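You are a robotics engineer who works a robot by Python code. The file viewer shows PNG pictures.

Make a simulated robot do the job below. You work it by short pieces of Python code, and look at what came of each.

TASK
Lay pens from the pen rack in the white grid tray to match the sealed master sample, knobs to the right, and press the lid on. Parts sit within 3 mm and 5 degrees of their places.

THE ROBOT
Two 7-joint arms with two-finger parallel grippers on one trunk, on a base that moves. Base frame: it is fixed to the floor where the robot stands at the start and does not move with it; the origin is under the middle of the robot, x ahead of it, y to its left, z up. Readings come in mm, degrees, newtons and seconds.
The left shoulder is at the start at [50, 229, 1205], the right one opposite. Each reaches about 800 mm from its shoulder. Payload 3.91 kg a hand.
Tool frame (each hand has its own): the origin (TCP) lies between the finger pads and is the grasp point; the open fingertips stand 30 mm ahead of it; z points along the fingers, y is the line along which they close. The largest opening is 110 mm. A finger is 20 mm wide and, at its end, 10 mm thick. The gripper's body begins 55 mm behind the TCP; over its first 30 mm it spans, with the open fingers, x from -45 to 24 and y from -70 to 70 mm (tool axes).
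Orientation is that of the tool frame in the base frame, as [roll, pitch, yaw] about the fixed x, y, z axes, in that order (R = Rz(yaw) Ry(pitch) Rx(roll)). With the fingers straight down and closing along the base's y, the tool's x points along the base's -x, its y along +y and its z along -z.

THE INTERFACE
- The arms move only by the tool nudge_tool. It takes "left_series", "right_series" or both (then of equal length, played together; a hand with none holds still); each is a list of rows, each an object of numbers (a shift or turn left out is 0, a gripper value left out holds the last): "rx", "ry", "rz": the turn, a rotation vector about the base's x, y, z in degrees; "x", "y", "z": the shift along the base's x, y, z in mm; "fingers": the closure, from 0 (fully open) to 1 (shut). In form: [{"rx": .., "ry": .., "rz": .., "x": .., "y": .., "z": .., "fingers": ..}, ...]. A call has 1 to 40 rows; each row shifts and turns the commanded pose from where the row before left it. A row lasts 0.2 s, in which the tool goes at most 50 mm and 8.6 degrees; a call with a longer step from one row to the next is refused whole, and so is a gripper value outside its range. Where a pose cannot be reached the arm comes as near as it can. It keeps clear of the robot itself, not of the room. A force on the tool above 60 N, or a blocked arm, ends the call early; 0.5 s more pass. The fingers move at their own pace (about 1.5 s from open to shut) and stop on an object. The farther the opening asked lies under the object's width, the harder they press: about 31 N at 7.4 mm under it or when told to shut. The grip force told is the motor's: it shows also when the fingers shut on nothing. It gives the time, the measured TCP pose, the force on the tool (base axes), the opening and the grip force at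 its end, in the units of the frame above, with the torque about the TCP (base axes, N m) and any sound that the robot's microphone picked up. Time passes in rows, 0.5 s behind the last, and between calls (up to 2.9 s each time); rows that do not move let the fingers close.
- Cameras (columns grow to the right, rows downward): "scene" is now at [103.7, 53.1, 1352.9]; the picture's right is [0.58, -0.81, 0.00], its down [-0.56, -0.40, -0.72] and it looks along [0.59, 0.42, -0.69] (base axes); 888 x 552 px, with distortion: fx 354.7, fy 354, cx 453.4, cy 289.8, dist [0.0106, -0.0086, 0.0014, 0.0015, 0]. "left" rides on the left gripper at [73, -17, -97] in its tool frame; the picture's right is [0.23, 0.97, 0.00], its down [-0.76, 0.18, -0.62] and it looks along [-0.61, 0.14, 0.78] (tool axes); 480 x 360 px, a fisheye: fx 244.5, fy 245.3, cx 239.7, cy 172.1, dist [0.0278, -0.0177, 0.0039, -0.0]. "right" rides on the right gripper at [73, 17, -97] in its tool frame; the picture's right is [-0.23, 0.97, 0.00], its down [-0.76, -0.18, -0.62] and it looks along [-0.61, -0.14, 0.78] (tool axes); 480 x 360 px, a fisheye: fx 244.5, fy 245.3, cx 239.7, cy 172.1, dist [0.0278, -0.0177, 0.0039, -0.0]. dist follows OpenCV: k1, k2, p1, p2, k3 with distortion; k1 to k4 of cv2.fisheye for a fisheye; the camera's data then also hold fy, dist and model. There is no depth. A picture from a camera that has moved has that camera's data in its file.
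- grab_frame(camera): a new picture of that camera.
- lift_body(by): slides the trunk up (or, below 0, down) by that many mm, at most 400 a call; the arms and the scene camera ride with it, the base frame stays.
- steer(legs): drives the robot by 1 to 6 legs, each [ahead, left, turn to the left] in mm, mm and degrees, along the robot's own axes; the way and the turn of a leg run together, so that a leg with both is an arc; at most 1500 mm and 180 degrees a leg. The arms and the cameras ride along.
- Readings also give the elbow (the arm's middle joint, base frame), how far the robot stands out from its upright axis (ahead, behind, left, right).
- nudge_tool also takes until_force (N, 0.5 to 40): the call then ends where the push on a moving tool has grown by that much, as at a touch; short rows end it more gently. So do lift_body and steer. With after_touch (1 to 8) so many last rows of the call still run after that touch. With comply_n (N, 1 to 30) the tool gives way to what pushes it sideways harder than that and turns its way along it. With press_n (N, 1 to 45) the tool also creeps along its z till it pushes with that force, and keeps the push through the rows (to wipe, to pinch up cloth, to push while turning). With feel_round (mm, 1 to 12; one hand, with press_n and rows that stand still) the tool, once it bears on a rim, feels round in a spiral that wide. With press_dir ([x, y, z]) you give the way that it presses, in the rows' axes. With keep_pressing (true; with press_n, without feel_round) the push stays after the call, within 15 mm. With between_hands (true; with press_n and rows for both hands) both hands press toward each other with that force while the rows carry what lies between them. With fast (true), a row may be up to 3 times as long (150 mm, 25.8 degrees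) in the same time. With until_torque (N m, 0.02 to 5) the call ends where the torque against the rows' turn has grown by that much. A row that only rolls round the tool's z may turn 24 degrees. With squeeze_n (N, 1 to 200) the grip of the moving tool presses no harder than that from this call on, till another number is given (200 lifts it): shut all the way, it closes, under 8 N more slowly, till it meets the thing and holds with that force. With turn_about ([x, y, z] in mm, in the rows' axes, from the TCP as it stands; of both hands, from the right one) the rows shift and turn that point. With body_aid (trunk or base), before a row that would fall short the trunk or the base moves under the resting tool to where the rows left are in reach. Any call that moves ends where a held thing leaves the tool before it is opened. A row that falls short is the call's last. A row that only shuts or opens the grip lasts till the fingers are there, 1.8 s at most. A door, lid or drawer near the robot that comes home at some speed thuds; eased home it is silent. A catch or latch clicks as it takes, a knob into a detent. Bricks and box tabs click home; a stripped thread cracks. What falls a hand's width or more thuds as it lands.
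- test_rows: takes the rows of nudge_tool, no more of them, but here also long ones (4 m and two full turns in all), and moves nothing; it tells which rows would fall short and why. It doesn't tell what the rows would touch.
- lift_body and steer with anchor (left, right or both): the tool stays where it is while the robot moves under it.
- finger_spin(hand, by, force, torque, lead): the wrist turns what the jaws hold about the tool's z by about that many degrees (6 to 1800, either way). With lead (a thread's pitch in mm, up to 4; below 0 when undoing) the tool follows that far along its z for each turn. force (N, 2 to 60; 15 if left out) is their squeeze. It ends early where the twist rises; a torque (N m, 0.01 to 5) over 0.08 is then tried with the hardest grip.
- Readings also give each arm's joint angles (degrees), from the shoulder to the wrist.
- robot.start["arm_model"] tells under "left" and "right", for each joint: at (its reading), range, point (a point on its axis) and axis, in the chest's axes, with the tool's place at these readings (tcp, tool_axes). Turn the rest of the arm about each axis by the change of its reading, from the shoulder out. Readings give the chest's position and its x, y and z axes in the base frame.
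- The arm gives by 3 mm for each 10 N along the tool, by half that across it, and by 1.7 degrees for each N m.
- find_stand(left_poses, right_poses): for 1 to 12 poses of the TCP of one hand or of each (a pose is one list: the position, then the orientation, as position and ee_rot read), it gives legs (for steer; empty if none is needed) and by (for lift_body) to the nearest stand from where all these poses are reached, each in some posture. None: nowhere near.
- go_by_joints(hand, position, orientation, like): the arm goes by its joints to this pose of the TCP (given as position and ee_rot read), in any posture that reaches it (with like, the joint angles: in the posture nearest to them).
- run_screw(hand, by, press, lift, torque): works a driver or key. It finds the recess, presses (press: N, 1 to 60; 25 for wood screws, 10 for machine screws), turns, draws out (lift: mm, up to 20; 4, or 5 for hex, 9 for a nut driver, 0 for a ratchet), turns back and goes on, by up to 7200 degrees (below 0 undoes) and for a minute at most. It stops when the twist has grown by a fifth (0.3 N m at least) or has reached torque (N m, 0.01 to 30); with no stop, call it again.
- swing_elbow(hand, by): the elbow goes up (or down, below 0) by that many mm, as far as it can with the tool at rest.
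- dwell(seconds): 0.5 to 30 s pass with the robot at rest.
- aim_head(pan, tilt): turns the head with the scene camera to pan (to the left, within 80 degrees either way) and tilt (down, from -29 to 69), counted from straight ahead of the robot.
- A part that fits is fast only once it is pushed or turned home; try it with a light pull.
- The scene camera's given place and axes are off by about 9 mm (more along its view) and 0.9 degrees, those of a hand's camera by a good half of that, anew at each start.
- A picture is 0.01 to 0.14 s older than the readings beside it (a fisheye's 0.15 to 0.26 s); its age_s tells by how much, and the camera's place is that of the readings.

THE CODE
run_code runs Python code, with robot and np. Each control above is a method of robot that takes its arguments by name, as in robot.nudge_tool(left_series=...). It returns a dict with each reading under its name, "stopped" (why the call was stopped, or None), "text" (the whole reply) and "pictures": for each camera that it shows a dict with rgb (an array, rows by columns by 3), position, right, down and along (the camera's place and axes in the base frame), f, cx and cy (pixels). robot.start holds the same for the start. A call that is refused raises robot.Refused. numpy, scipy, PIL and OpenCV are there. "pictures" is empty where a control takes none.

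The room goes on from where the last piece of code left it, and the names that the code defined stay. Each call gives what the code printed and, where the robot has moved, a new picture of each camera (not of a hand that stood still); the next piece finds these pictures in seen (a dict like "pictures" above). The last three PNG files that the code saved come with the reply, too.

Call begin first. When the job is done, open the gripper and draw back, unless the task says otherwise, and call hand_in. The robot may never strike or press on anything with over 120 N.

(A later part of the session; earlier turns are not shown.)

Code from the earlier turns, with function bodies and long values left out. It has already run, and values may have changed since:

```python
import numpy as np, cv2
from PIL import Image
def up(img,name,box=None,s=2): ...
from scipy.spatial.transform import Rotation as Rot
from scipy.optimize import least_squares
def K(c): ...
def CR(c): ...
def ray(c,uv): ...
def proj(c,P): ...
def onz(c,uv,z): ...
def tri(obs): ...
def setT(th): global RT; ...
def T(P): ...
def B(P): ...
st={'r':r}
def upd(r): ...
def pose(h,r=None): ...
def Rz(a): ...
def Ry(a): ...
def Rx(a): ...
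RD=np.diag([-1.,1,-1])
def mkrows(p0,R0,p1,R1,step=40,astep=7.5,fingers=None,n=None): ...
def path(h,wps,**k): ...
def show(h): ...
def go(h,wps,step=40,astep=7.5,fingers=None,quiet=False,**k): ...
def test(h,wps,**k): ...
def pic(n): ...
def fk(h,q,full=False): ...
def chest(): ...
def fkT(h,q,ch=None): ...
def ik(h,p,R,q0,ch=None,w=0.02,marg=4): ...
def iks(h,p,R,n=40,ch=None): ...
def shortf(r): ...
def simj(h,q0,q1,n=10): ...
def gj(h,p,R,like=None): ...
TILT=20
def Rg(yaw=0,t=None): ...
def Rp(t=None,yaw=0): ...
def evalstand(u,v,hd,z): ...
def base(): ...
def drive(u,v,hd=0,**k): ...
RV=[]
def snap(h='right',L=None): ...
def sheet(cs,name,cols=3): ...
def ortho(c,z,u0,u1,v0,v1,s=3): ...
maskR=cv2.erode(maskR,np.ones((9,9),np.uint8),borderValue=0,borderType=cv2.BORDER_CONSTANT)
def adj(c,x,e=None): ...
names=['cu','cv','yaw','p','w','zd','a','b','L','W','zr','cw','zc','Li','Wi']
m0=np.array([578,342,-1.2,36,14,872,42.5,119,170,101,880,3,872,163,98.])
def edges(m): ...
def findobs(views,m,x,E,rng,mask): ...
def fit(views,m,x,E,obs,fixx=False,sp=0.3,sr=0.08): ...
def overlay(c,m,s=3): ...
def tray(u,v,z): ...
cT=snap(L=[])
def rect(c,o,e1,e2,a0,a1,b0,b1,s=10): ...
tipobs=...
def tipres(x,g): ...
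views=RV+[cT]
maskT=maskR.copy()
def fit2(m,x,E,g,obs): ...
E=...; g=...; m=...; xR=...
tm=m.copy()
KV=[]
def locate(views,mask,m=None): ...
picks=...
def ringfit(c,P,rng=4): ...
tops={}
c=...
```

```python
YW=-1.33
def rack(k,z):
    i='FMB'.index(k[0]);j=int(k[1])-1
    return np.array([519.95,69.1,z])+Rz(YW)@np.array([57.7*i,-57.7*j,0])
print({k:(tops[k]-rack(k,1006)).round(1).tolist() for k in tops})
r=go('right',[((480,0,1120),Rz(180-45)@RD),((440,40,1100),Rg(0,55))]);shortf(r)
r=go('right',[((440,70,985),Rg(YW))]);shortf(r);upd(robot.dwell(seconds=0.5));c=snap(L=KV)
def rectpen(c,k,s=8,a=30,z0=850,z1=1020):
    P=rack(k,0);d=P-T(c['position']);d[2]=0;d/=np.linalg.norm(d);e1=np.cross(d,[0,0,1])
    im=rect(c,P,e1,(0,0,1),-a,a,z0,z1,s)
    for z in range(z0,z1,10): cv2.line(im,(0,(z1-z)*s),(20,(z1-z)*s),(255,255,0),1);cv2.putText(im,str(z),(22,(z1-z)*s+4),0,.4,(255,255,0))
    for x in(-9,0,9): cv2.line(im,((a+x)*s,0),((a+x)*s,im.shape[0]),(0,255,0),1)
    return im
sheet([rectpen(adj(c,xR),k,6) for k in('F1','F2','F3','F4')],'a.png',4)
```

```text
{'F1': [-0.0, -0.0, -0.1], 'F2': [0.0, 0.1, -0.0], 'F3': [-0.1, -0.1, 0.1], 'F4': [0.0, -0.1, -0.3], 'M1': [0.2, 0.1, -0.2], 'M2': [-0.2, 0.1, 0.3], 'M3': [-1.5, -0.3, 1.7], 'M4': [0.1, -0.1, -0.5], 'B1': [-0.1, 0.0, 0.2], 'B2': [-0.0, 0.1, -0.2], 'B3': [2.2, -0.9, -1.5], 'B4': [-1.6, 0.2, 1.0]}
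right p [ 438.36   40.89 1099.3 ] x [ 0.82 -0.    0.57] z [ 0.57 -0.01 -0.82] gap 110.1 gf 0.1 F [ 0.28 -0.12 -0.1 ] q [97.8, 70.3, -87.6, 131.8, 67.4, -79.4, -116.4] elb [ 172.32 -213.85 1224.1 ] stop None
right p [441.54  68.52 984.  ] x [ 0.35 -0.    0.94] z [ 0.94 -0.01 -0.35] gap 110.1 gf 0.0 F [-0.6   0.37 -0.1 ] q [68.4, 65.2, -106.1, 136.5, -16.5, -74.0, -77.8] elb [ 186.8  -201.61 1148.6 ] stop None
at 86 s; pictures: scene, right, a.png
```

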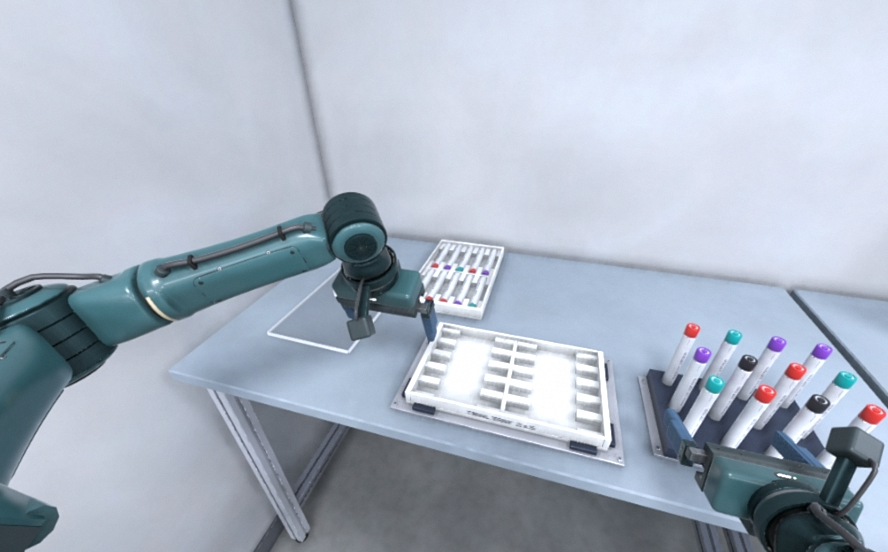

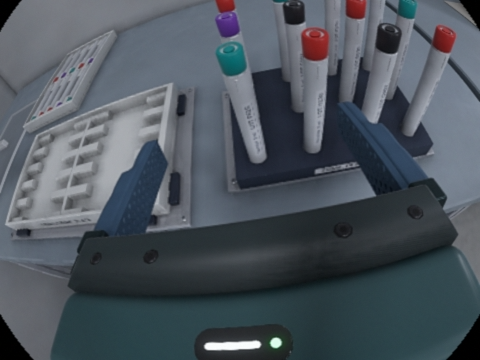

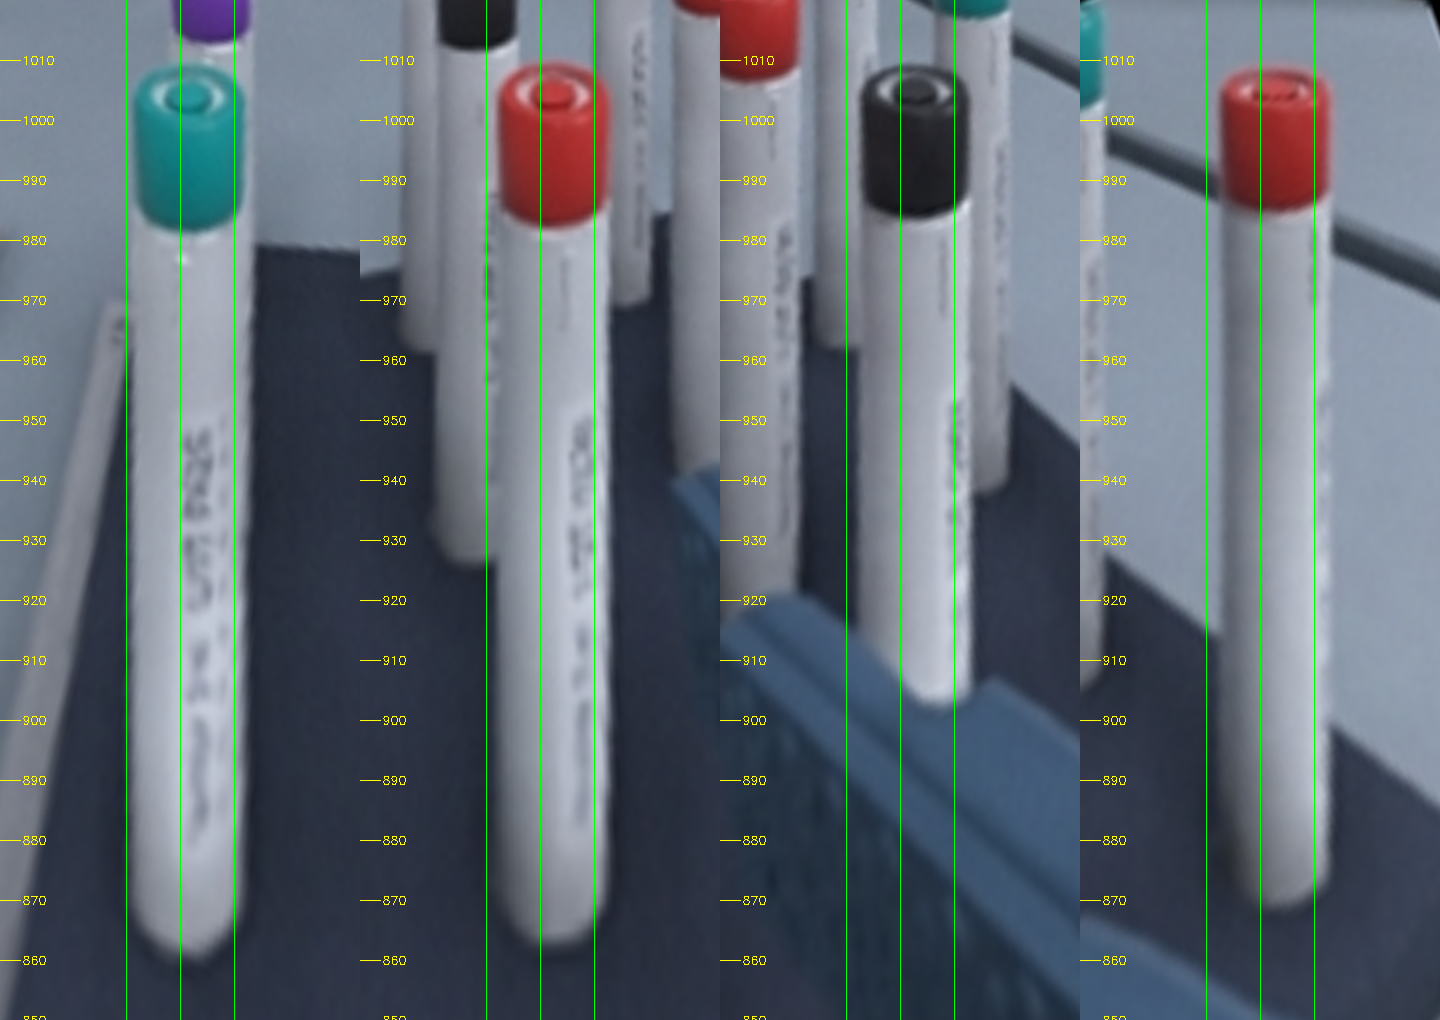

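```python
ringobs=[]
for k in picks:
    for i in range(1,5):
        if i<4 and picks[k][i-1] is None: continue
        if i==4 and k not in('F1','F2','F3','M1'): continue
        c=adj(KV[i],xR);Q,v=ringfit(c,rack(k,1006))
        if v>0.6: ringobs.append((i,k,proj(c,B(Q))));
        if i==4: print(k,Q,v)
views=RV+[cT]+KV;E=np.vstack([E[:10],np.zeros((len(KV),6))])
def rackp(k,rp):
    i='FMB'.index(k[0]);j=int(k[1])-1
    return np.array(rp[:3])+Rz(rp[3])@np.array([rp[4]*i,-rp[4]*j,0])
def fit3(m,x,E,g,rp,obs):
    nv=len(views);I=obs[:,0].astype(int);J=obs[:,1].astype(int)
    def f(z):
        m=z[:15];x=z[15:21];g=z[21:24];rp=z[24:29];E=z[29:].reshape(nv,6);P=edges(m)[0];res=np.zeros(len(obs))
        cs=[adj(views[i],x,E[i]) for i in range(nv)]
        for i in range(nv):
            s=I==i
            if s.any(): res[s]=((proj(cs[i],P[J[s]])-obs[s,2:4])*obs[s,4:6]).sum(1)
        res=np.sign(res)*np.sqrt(np.log1p((res/.5)**2))
        rr=np.concatenate([proj(cs[10+i],B(rackp(k,rp)))-uv for i,k,uv in ringobs])/.3
        return np.r_[res,rr,x/[4,4,4,.5,.5,.5],(E/[.3,.3,.3,.08,.08,.08]).ravel(),(m-m0)/20,tipres(x,g)/.5,g/[.7,1,.7],(m[5]-13-863.6)/.5]
    s=least_squares(f,np.r_[m,x,g,rp,E.ravel()],max_nfev=10)
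    return s.x[:15],s.x[15:21],s.x[29:].reshape(nv,6),s.x[21:24],s.x[24:29]
rp=np.array([519.95,69.1,1006,-1.33,57.7]);m[7]=118.4
for rng in(2.5,1.5):
    o1=findobs(views,m,xR,E,rng,maskR);o1=o1[(o1[:,0]!=9)&(o1[:,0]!=13)];o2=findobs([cT],m,xR,E[9:],rng,maskT);o2[:,0]=9
    m,xR,E,g,rp=fit3(m,xR,E,g,rp,np.vstack([o1,o2]))
print(dict(zip(names,np.round(m,2).tolist())),xR,g,rp);print(tipres(xR,g));print(E)
```

```text
F1 [ 516.15   67.5  1006.  ] 0.48732757568359375
F2 [ 514.61   10.62 1006.  ] 0.43087485432624817
F3 [ 513.67  -46.47 1006.  ] 0.36103254556655884
M1 [ 572.23   66.36 1006.  ] 0.4016028940677643
{'cu': 582.24, 'cv': 340.91, 'yaw': -1.23, 'p': 35.96, 'w': 14.88, 'zd': 876.95, 'a': 42.25, 'b': 117.75, 'L': 165.78, 'W': 98.72, 'zr': 886.0, 'cw': 3.4, 'zc': 877.48, 'Li': 163.0, 'Wi': 98.0} [-5.71  2.71 -0.29 -0.24  0.67  0.08] [-0.28  1.57 -1.14] [ 519.67   69.43 1005.33   -1.27   57.92]
[-1.2   1.16  0.04  1.4  -0.68 -1.08 -0.25 -0.42  0.13 -1.35  0.54  0.27]
[[ 0.35  0.07 -0.25  0.02 -0.05 -0.08]
 [ 0.34 -0.04  0.32 -0.   -0.12  0.03]
 [ 0.    0.3   0.31  0.13  0.04  0.01]
 [-0.67  0.27 -0.13  0.04  0.18 -0.02]
 [ 0.16 -0.52  0.12 -0.1  -0.03  0.04]
 [ 0.01 -0.29 -0.46 -0.11  0.01 -0.06]
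 [ 0.27 -0.79  0.66  0.    0.    0.01]
 [-0.    0.2   0.05  0.02 -0.    0.04]
 [ 0.22  0.44  0.19  0.04 -0.07  0.05]
 [-0.16  0.47 -0.69  0.01  0.05  0.01]
 [-0.11 -0.08 -0.2  -0.06  0.08 -0.  ]
 [-0.56 -0.33 -0.08 -0.09  0.17  0.07]
 [-0.19  0.12 -0.2   0.02  0.08  0.02]
 [ 0.34  0.13  0.21  0.05 -0.1  -0.01]
 [-0.01  0.05  0.01  0.03  0.01 -0.01]]
at 86 s; pictures: none, as the robot has not moved
```

```python
tm=m.copy();tm[7]=118.44
def rack(k,z):
    P=rackp(k,rp);P[2]=z;return P
YW=-1.27;GD=23.;ZG=936.
def fg(gap): return float(np.clip(1-(gap-0.5)/110,0,1))
def settle(h,p,R,tol=0.5,n=3,quiet=True):
    for i in range(n):
        q,Q=pose(h);e=np.linalg.norm(q-p);ea=Rot.from_matrix(R@Q.T).magnitude()*57.3
        if e<tol and ea<0.3: break
        upd(robot.nudge_tool(**{h+'_series':mkrows(q,Q,p,R,n=1)+[{'x':0.}]}))
    q,Q=pose(h);print('settled err',q-p,Rot.from_matrix(Q@R.T).as_rotvec(degrees=True),'F',T(st['r'][h+'_force']),i)
def gpose(k,yaw=0,back=0):
    R=Rg(YW+yaw);return rack(k,ZG)-R[:,2]*(GD+back),R
p,R=gpose('F1',0,35)
r=go('right',[(p,R)],fingers=fg(42));upd(robot.dwell(seconds=1));settle('right',p,R)
c=snap(L=KV)
def rectpen(c,k,s=8,a=30,z0=850,z1=1020):
    P=rack(k,0);d=P-T(c['position']);d[2]=0;d/=np.linalg.norm(d);e1=np.cross(d,[0,0,1])
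    im=rect(c,P,e1,(0,0,1),-a,a,z0,z1,s)
    for z in range(z0,z1,10): cv2.line(im,(0,(z1-z)*s),(20,(z1-z)*s),(255,255,0),1);cv2.putText(im,str(z),(22,(z1-z)*s+4),0,.4,(255,255,0))
    for x in(-9,0,9): cv2.line(im,((a+x)*s,0),((a+x)*s,im.shape[0]),(0,255,0),1)
    return im
sheet([rectpen(adj(c,xR),k,6) for k in('F1','F2','F3','F4')],'a.png',4)
```

```text
right p [465.72  71.2  959.5 ] x [ 0.34 -0.01  0.94] z [ 0.94 -0.02 -0.34] gap 41.6 gf 0.0 F [-0.52  0.55  0.7 ] q [66.5, 61.1, -105.8, 129.1, -17.9, -71.6, -75.3] elb [ 201.58 -191.46 1131.7 ] stop None
settled err [ 0.09 -0.44  0.16] [ 0.07  0.1  -0.14] F [-0.1   0.26  0.  ] 1
at 88 s; pictures: scene, right, a.png
```

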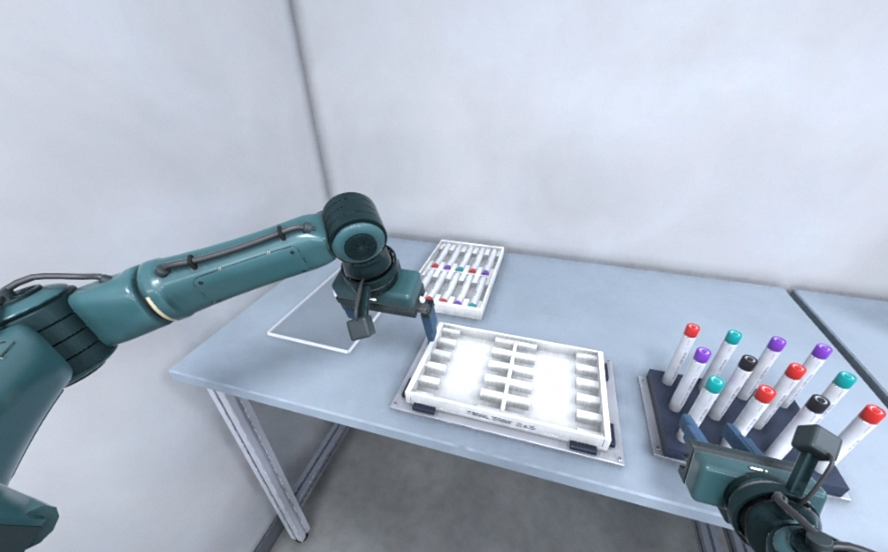

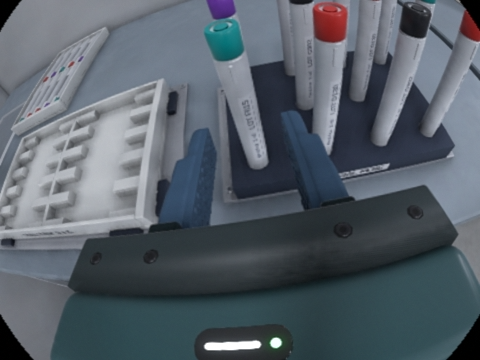

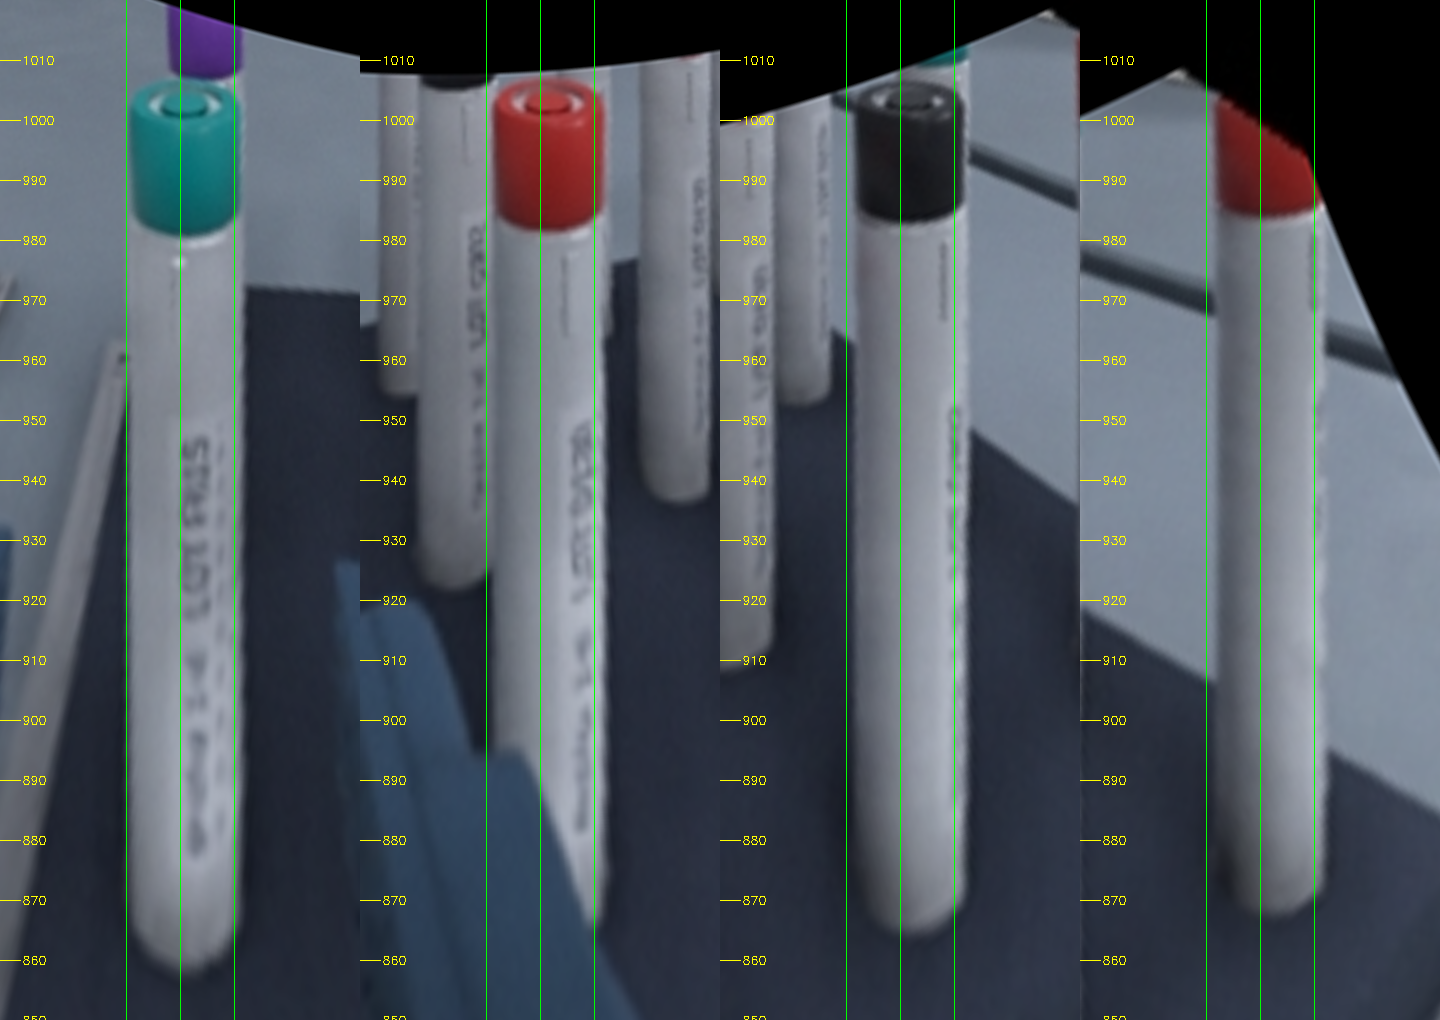

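```python
COL=dict(F1='t',F2='r',F3='k',F4='r',M1='p',M2='k',M3='r',M4='t',B1='r',B2='t',B3='p',B4='p')
left_in=set(COL)
def colscore(im,col):
    f=im.astype(np.float32);R,G,Bc=f[...,0],f[...,1],f[...,2]
    if col=='r': return (R-(G+Bc)/2)/(R+G+Bc+20)*3
    if col=='t': return ((G+Bc)/2-R-.15*(G+Bc)/2)/(R+G+Bc+20)*3
    if col=='p': return ((R+Bc)/2-G)/(R+G+Bc+20)*3
def penmeas(c,k,off=np.zeros(3)):
    # lateral offset of the knob and height of its lower edge
    P=rack(k,0)+[off[0],off[1],0];C=T(c['position']);d=P-C;d[2]=0;D=np.linalg.norm(d);d/=D;e1=np.cross(d,[0,0,1]);s=5
    uv=proj(c,B(P+[0,0,990]))
    if not(12<uv[0]<468 and 4<uv[1]<200): return None
    im=rect(c,P,e1,(0,0,1),-14,14,970,1000,s)
    if COL[k]=='k': sc=np.clip((95-im.astype(float).max(2))/40,0,1)
    else:
        sc=colscore(im,COL[k]);sc=np.clip(sc/max(np.median(sc[40:65,50:90]),.1),0,1)
    row=sc[45:62].mean(0);xs=np.arange(len(row))/s-14
    on=row>.5
    if not on[70] or on[0] or on[-1]: return None
    a=70;b=70
    while on[a]: a-=1
    while on[b]: b+=1
    w=xs[b]-xs[a];x=(xs[a]+xs[b])/2
    if not 16<w<20.5: return None
    j=int((x+14)*s);colm=sc[:,j-8:j+9].mean(1);i=55
    while i<len(colm)-1 and colm[i]>.5: i+=1
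    return dict(x=x,w=w,e1=e1,d=d,zb=1000-i/s,D=D,C=C)
def rackoff(c,ks=None):
    c=adj(c,xR);off=np.zeros(3)
    for it in range(2):
        ms={k:penmeas(c,k,off) for k in sorted(ks or left_in)};ms={k:v for k,v in ms.items() if v}
        if not ms: print('no pens seen');return None
        A=np.array([v['e1'][:2] for v in ms.values()]);b=np.array([v['x'] for v in ms.values()])
        dx=np.linalg.solve(A.T@A+np.eye(2)*.02,A.T@b);off[:2]+=dx
    zs=[v['C'][2]+(v['zb']-v['C'][2])*(v['D']-9+v['d'][:2]@dx)/v['D'] for v in ms.values()]
    print({k:(round(v['x'],1),round(v['w'],1)) for k,v in ms.items()},'off',off[:2],'knob base z',np.round(zs,1))
    off[2]=np.median(zs);return off
for c in KV[4:]: rackoff(c)
```

```text
{'F2': (np.float64(0.3), np.float64(16.2)), 'F3': (np.float64(-0.1), np.float64(17.0)), 'M1': (np.float64(-0.2), np.float64(16.4)), 'M2': (np.float64(-0.2), np.float64(16.8))} off [-1.03 -1.8 ] knob base z [989.5 989.4 989.4 989.3]
{'F1': (np.float64(0.1), np.float64(16.2)), 'F2': (np.float64(0.3), np.float64(16.6)), 'F3': (np.float64(0.0), np.float64(17.6)), 'M1': (np.float64(-0.2), np.float64(17.2))} off [-1.16 -1.12] knob base z [987.5 987.5 987.  987.8]
at 88 s; pictures: none, as the robot has not moved
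```

```python
ROFF=np.array([-1.1,-1.2,0])
p,R=gpose('F1');p=p+ROFF
r=go('right',[(p,R)],step=12,until_force=6);settle('right',p,R)
c0=snap(L=KV);rackoff(c0)
r=upd(robot.nudge_tool(right_series=[{'fingers':1.0},{'x':0.},{'x':0.},{'x':0.}],squeeze_n=20));show('right');print(r['right_wrist_torque'])
c1=snap(L=KV)
up(np.hstack([c0['rgb'][:240,120:360],c1['rgb'][:240,120:360]]),'a.png',s=3)
```

```text
right p [497.07  69.57 942.8 ] x [ 0.34 -0.01  0.94] z [ 0.94 -0.01 -0.34] gap 41.6 gf 0.1 F [ 0.46 -0.2  -0.1 ] q [67.8, 58.3, -106.5, 121.6, -17.4, -66.6, -73.4] elb [ 217.01 -182.03 1130.6 ] stop None
settled err [0.52 0.57 2.33] [ 0.1  -0.   -0.05] F [-0.51  0.33 -0.2 ] 2
{'F2': (np.float64(0.2), np.float64(16.4)), 'F3': (np.float64(-0.2), np.float64(17.6)), 'M1': (np.float64(-0.2), np.float64(16.8))} off [-2.37 -0.09] knob base z [989.1 988.7 989.2]
right p [497.34  69.45 945.9 ] x [ 0.34 -0.01  0.94] z [ 0.94 -0.02 -0.34] gap 17.7 gf 17.8 F [ 0.42 -0.29  0.2 ] q [67.7, 58.0, -106.2, 121.8, -17.4, -67.4, -73.3] elb [ 215.22 -181.14 1133.1 ] stop None
[0.01, 0.04, -0.01]
at 94 s; pictures: scene, right, a.png
```

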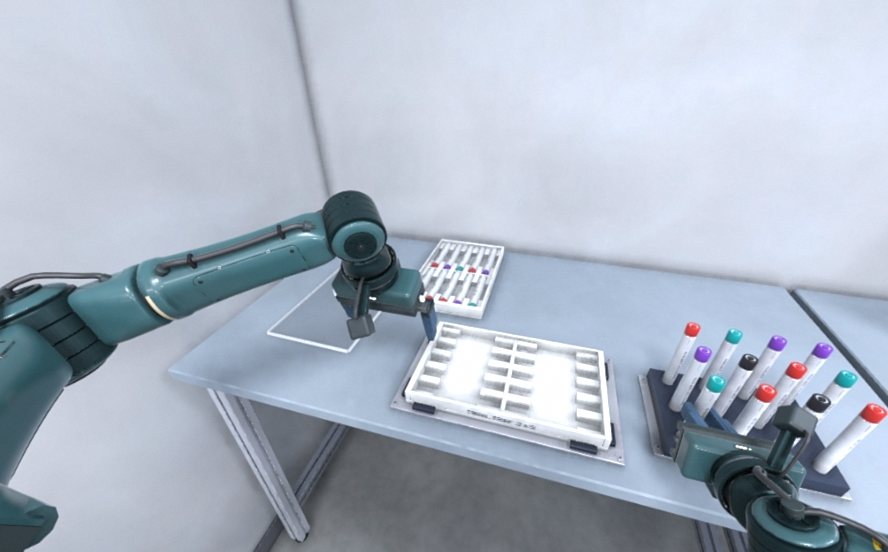

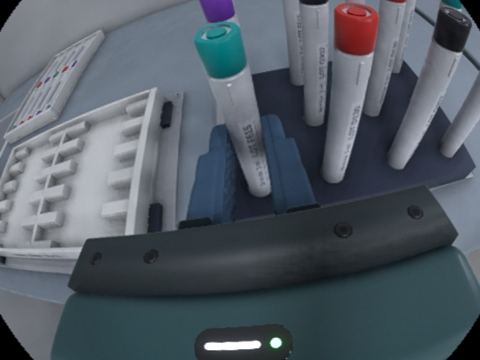

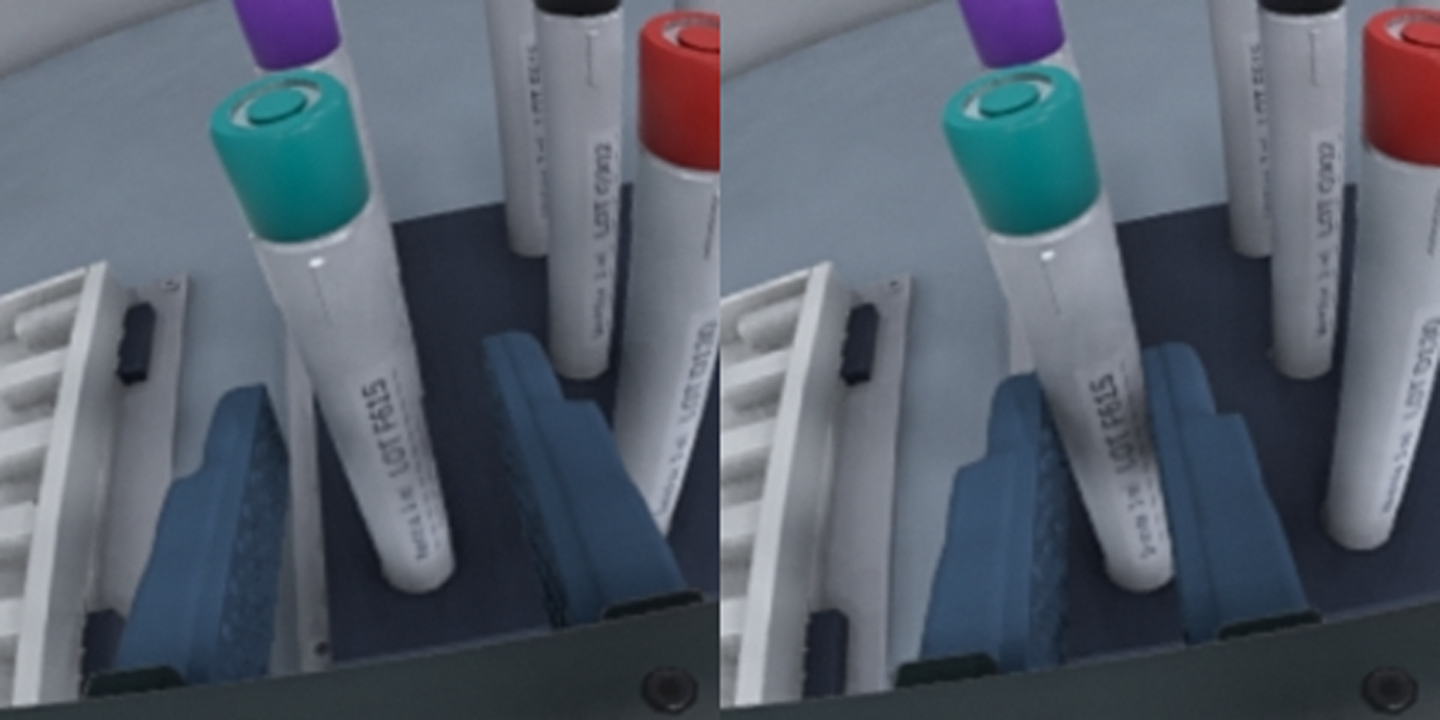

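```python
p,R=pose('right')
r=go('right',[(p+[0,0,40],None)],step=5,until_force=10)
if not r['stopped']:
    r=go('right',[(p+[0,0,165],None)]);shortf(r)
c=snap(L=KV);cs=pic('scene')
def inhand(c,s=6):
    # picture of the plane through the pen axis that faces the camera; up = toward the knob, 0 = grasp point
    p,R=c['tool'];c=adj(c,xR);a=R@np.array([np.cos(np.radians(TILT)),0,-np.sin(np.radians(TILT))]);G=p+R[:,2]*GD
    d=G-T(c['position']);d-=a*(d@a);d/=np.linalg.norm(d);e1=np.cross(d,a)
    im=rect(c,G,e1,a,-25,25,-100,90,s)
    for z in range(-100,90,10): cv2.line(im,(0,(90-z)*s),(20,(90-z)*s),(255,255,0),1);cv2.putText(im,str(z),(22,(90-z)*s+4),0,.4,(255,255,0))
    for x in(-9,0,9): cv2.line(im,((25+x)*s,0),((25+x)*s,im.shape[0]),(0,255,0),1)
    print('cam rel: along',(T(c['position'])-G)@a,'dist',-(T(c['position'])-G)@d)
    return im
Image.fromarray(inhand(c)).save('a.png')
```

```text
right p [496.38  68.99 982.8 ] x [ 0.34 -0.01  0.94] z [ 0.94 -0.02 -0.34] gap 17.7 gf 18.4 F [-0.45 -0.02 -0.1 ] q [71.7, 60.6, -103.8, 126.6, -11.2, -68.2, -78.1] elb [ 209.39 -186.78 1144.1 ] stop None
right p [ 496.68   71.69 1112.4 ] x [ 0.34 -0.01  0.94] z [ 0.94 -0.02 -0.34] gap 17.7 gf 17.9 F [ 0.84 -0.58 -0.4 ] q [87.7, 64.8, -94.6, 135.2, 14.1, -71.7, -92.1] elb [ 200.88 -204.35 1199.6 ] stop None
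cam rel: along 110.23994588974128 dist 89.8894674771199
at 97 s; pictures: scene, right, a.png
```

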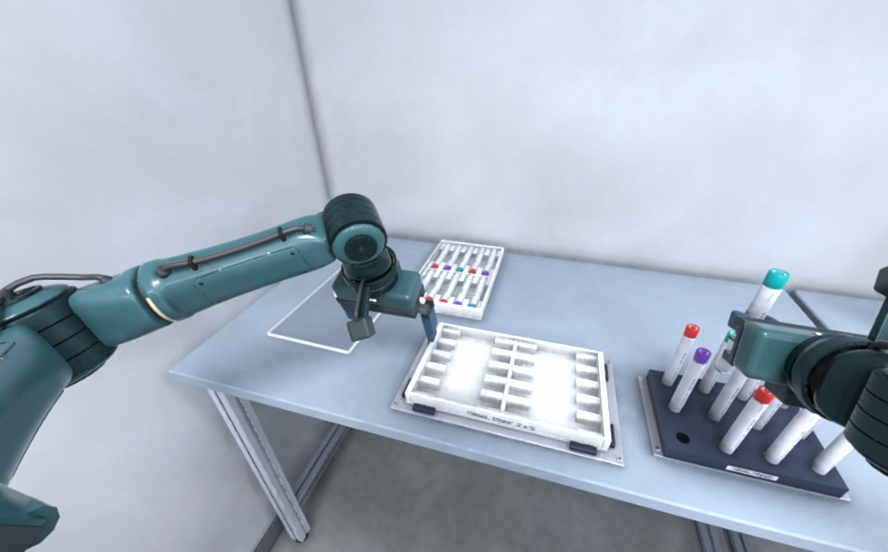

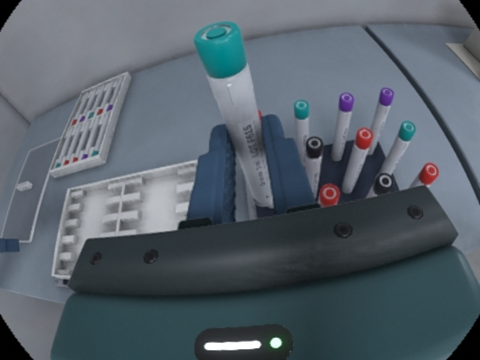

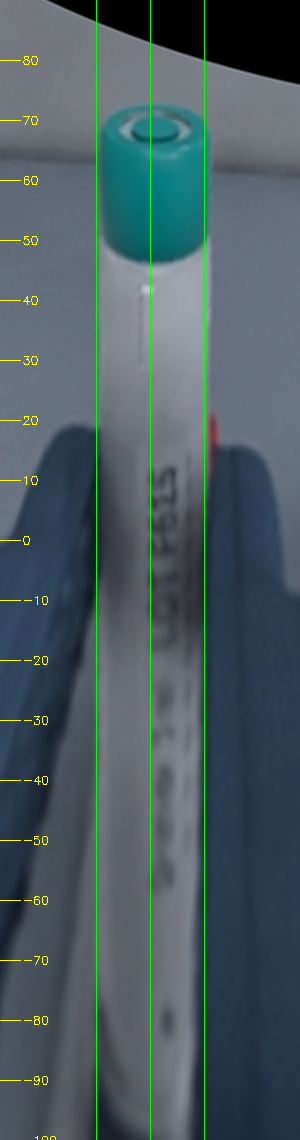

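```python
left_in.discard('F1')
def ppose(col,row,h=0,gofs=6.5):
    R=Rp(yaw=tm[2]);G=tray((row-3)*36,(80.35 if col=='L' else -80.35)-gofs,863.6+9+h)
    return G-R[:,2]*GD,R
test('right',[((490,230,1090),Rp())])
r=go('right',[((490,230,1090),Rp())]);shortf(r)
drive(85,400)
p,R=ppose('L',3,45)
r=go('right',[(p+[0,0,60],R),(p,R)]);shortf(r);upd(robot.dwell(seconds=0.5))
c=snap(L=KV);cs=pic('scene');cl=pic('left')
maskP=maskR.copy();maskP[:,170:325][100:]=0;maskP[:110,185:270]=0
locate([c],maskP)
up(cs['rgb'],'a.png',(420,280,720,520),4)
```

```text
every row is in reach
right p [ 491.9   228.72 1089.3 ] x [ 0.   -0.94 -0.34] z [-0.    0.34 -0.94] gap 17.7 gf 18.3 F [-0.33  0.25 -0.6 ] q [79.5, 29.6, -64.4, 91.3, 91.4, -93.2, -29.9] elb [ 325.85  -66.66 1167.1 ] stop None
base [ 81.23 401.73   0.  ] None
right p [580.03 407.84 938.8 ] x [-0.02 -0.94 -0.34] z [ 0.01  0.34 -0.94] gap 17.7 gf 18.1 F [ 0.75 -0.54  0.4 ] q [66.9, 18.1, -73.2, 81.8, 76.7, -78.1, -30.1] elb [ 411.91   96.67 1096.6 ] stop None
tray offset [-0.47 -0.53 -0.03 -0.52] 26 0.13656449522868633
at 105 s; pictures: scene, right, left, a.png
```

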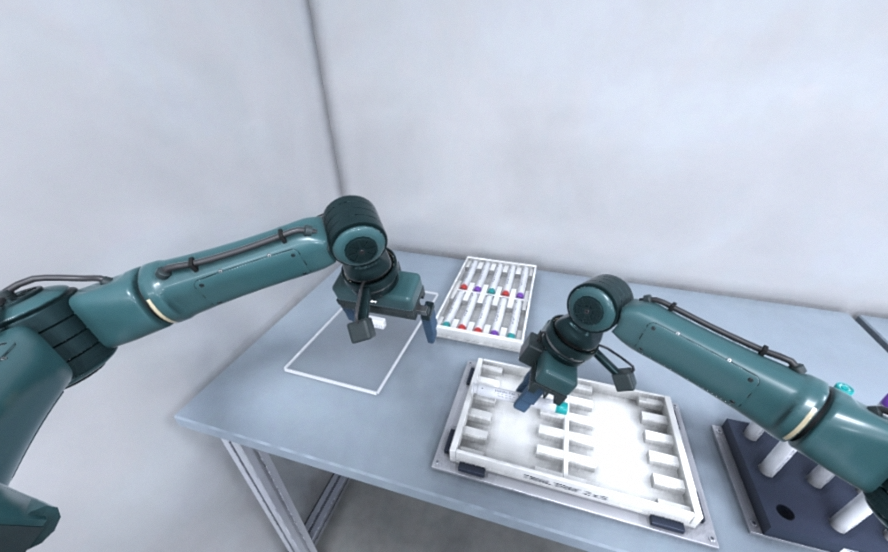

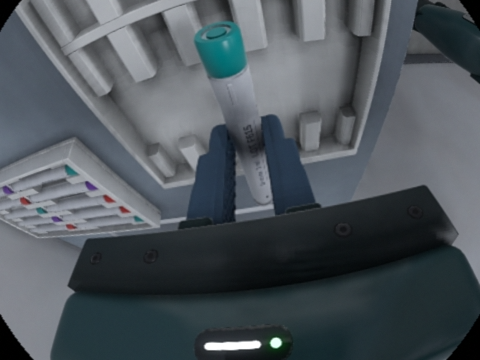

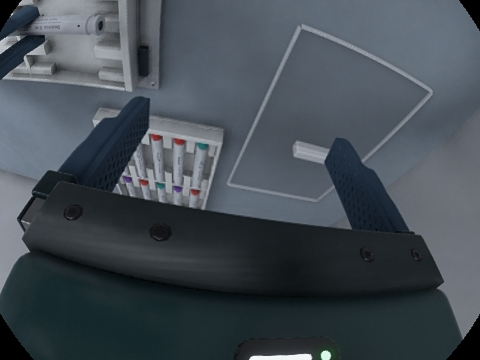

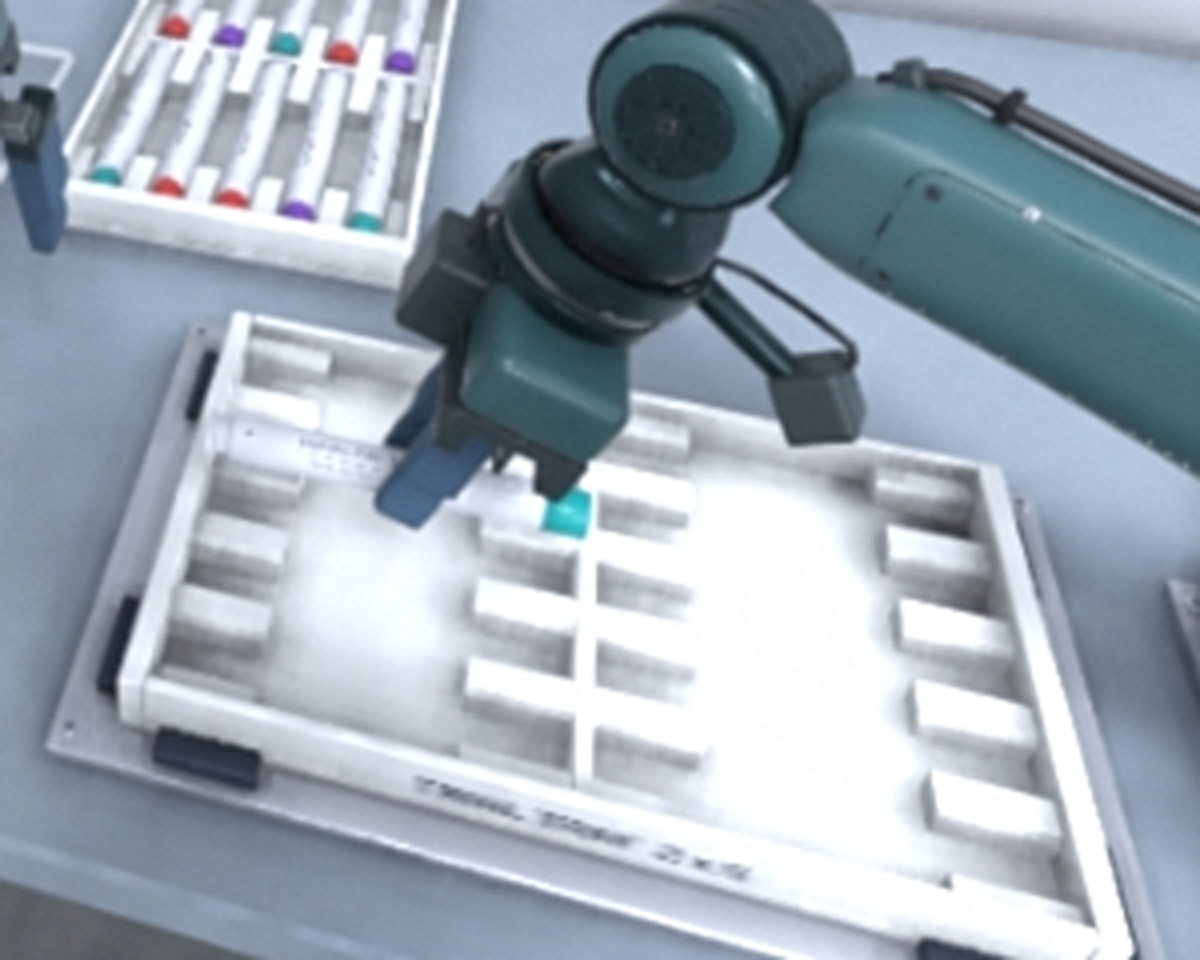

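```python
r=go('left',[((420,620,1000),Ry(-30)@RD),((420,450,950),Ry(-40)@RD)]);shortf(r);upd(robot.dwell(seconds=0.5))
LV=[];cl=snap('left',LV)
up(cl['rgb'],'a.png',(100,20,380,220),5)
```

```text
left p [ 445.21  621.41 1002.1 ] x [-0.88 -0.   -0.47] z [ 0.47 -0.   -0.88] gap 109.6 gf 0.1 F [0.2  0.46 0.1 ] q [60.3, 66.1, -69.2, 143.9, 50.5, -87.7, 74.3] elb [ 259.64  901.33 1146.  ] stop None
  !! left hand out of reach, approached as far as the arm can: row 5 (row 5: joint 4 at its end (1 is at the shoulder); short by 26.0 mm and 2.0 degrees)
at 106 s; pictures: scene, left, a.png
```

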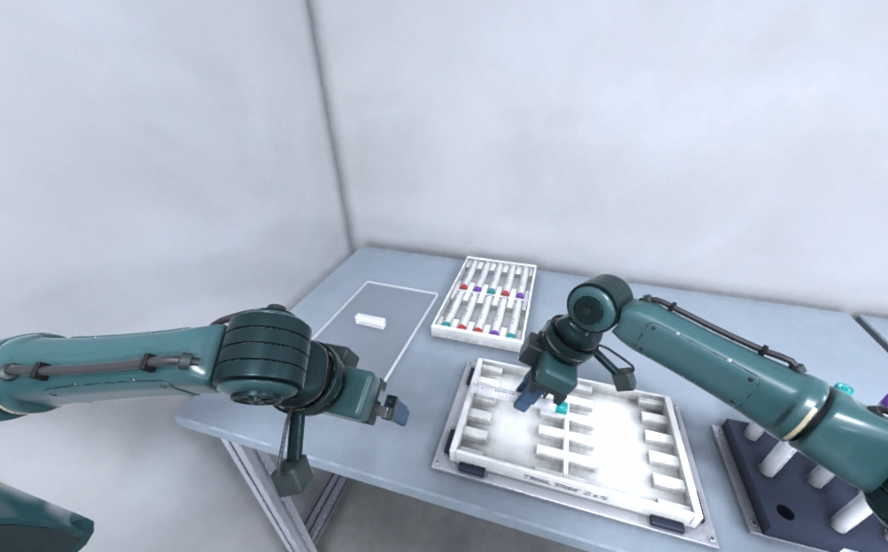

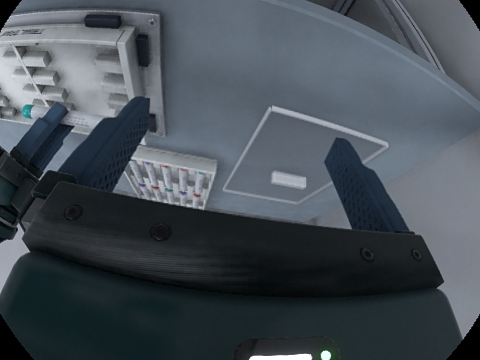

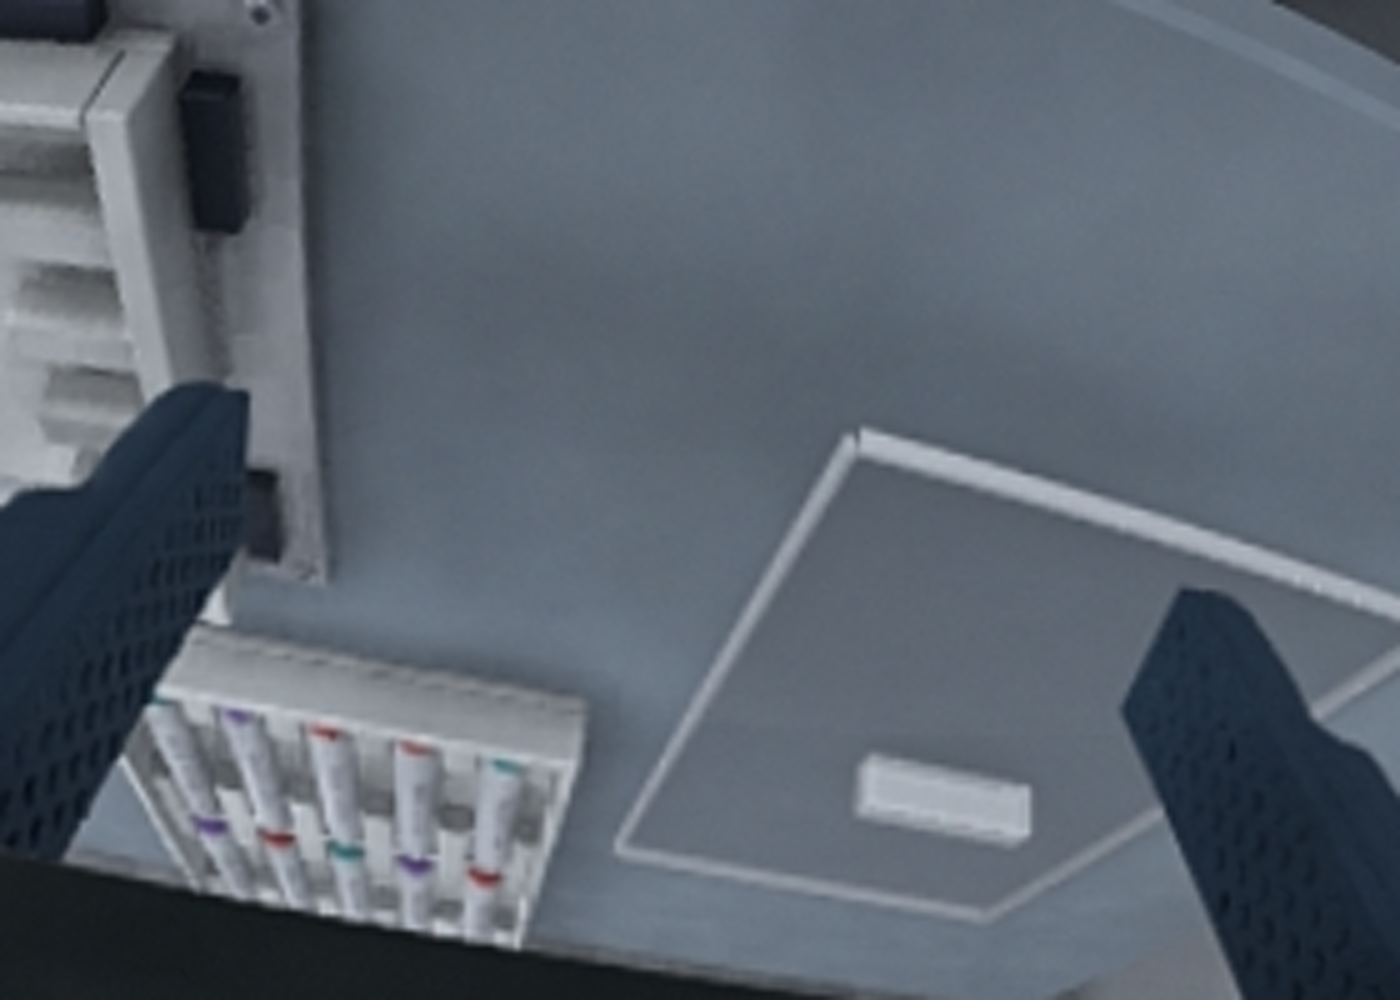

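```python
class Stop(Exception): pass
def go(h,wps,step=40,astep=7.5,fingers=None,quiet=False,chk=True,**k):
    if chk:
        t=robot.test_rows(**{h+'_series':path(h,wps,step=400,astep=90)})['text']
        if 'every row is in reach' not in t: raise Stop(t)
    rows=path(h,wps,step=step,astep=astep,fingers=fingers)
    for i in range(0,len(rows),40):
        r=upd(robot.nudge_tool(**{h+'_series':rows[i:i+40]},**k))
        if 'out of reach' in r['text']: show(h);shortf(r);raise Stop('short')
        if r['stopped']: break
    if not quiet or r['stopped']: show(h)
    if r['stopped'] and 'until_force' not in k: raise Stop(r['stopped'])
    return r
r=go('left',[((445,470,965),Ry(-27)@RD)]);upd(robot.dwell(seconds=0.5))
cl=snap('left',LV)
up(cl['rgb'],'a.png',(100,20,380,220),5)
```

```text
left p [445.15 468.78 965.2 ] x [-0.89 -0.   -0.46] z [ 0.46  0.01 -0.89] gap 109.6 gf 0.0 F [-1.01  0.44 -0.3 ] q [60.9, 28.5, -80.6, 130.8, 39.2, -104.8, 91.0] elb [ 379.57  760.85 1076.7 ] stop None
at 108 s; pictures: scene, left, a.png
```

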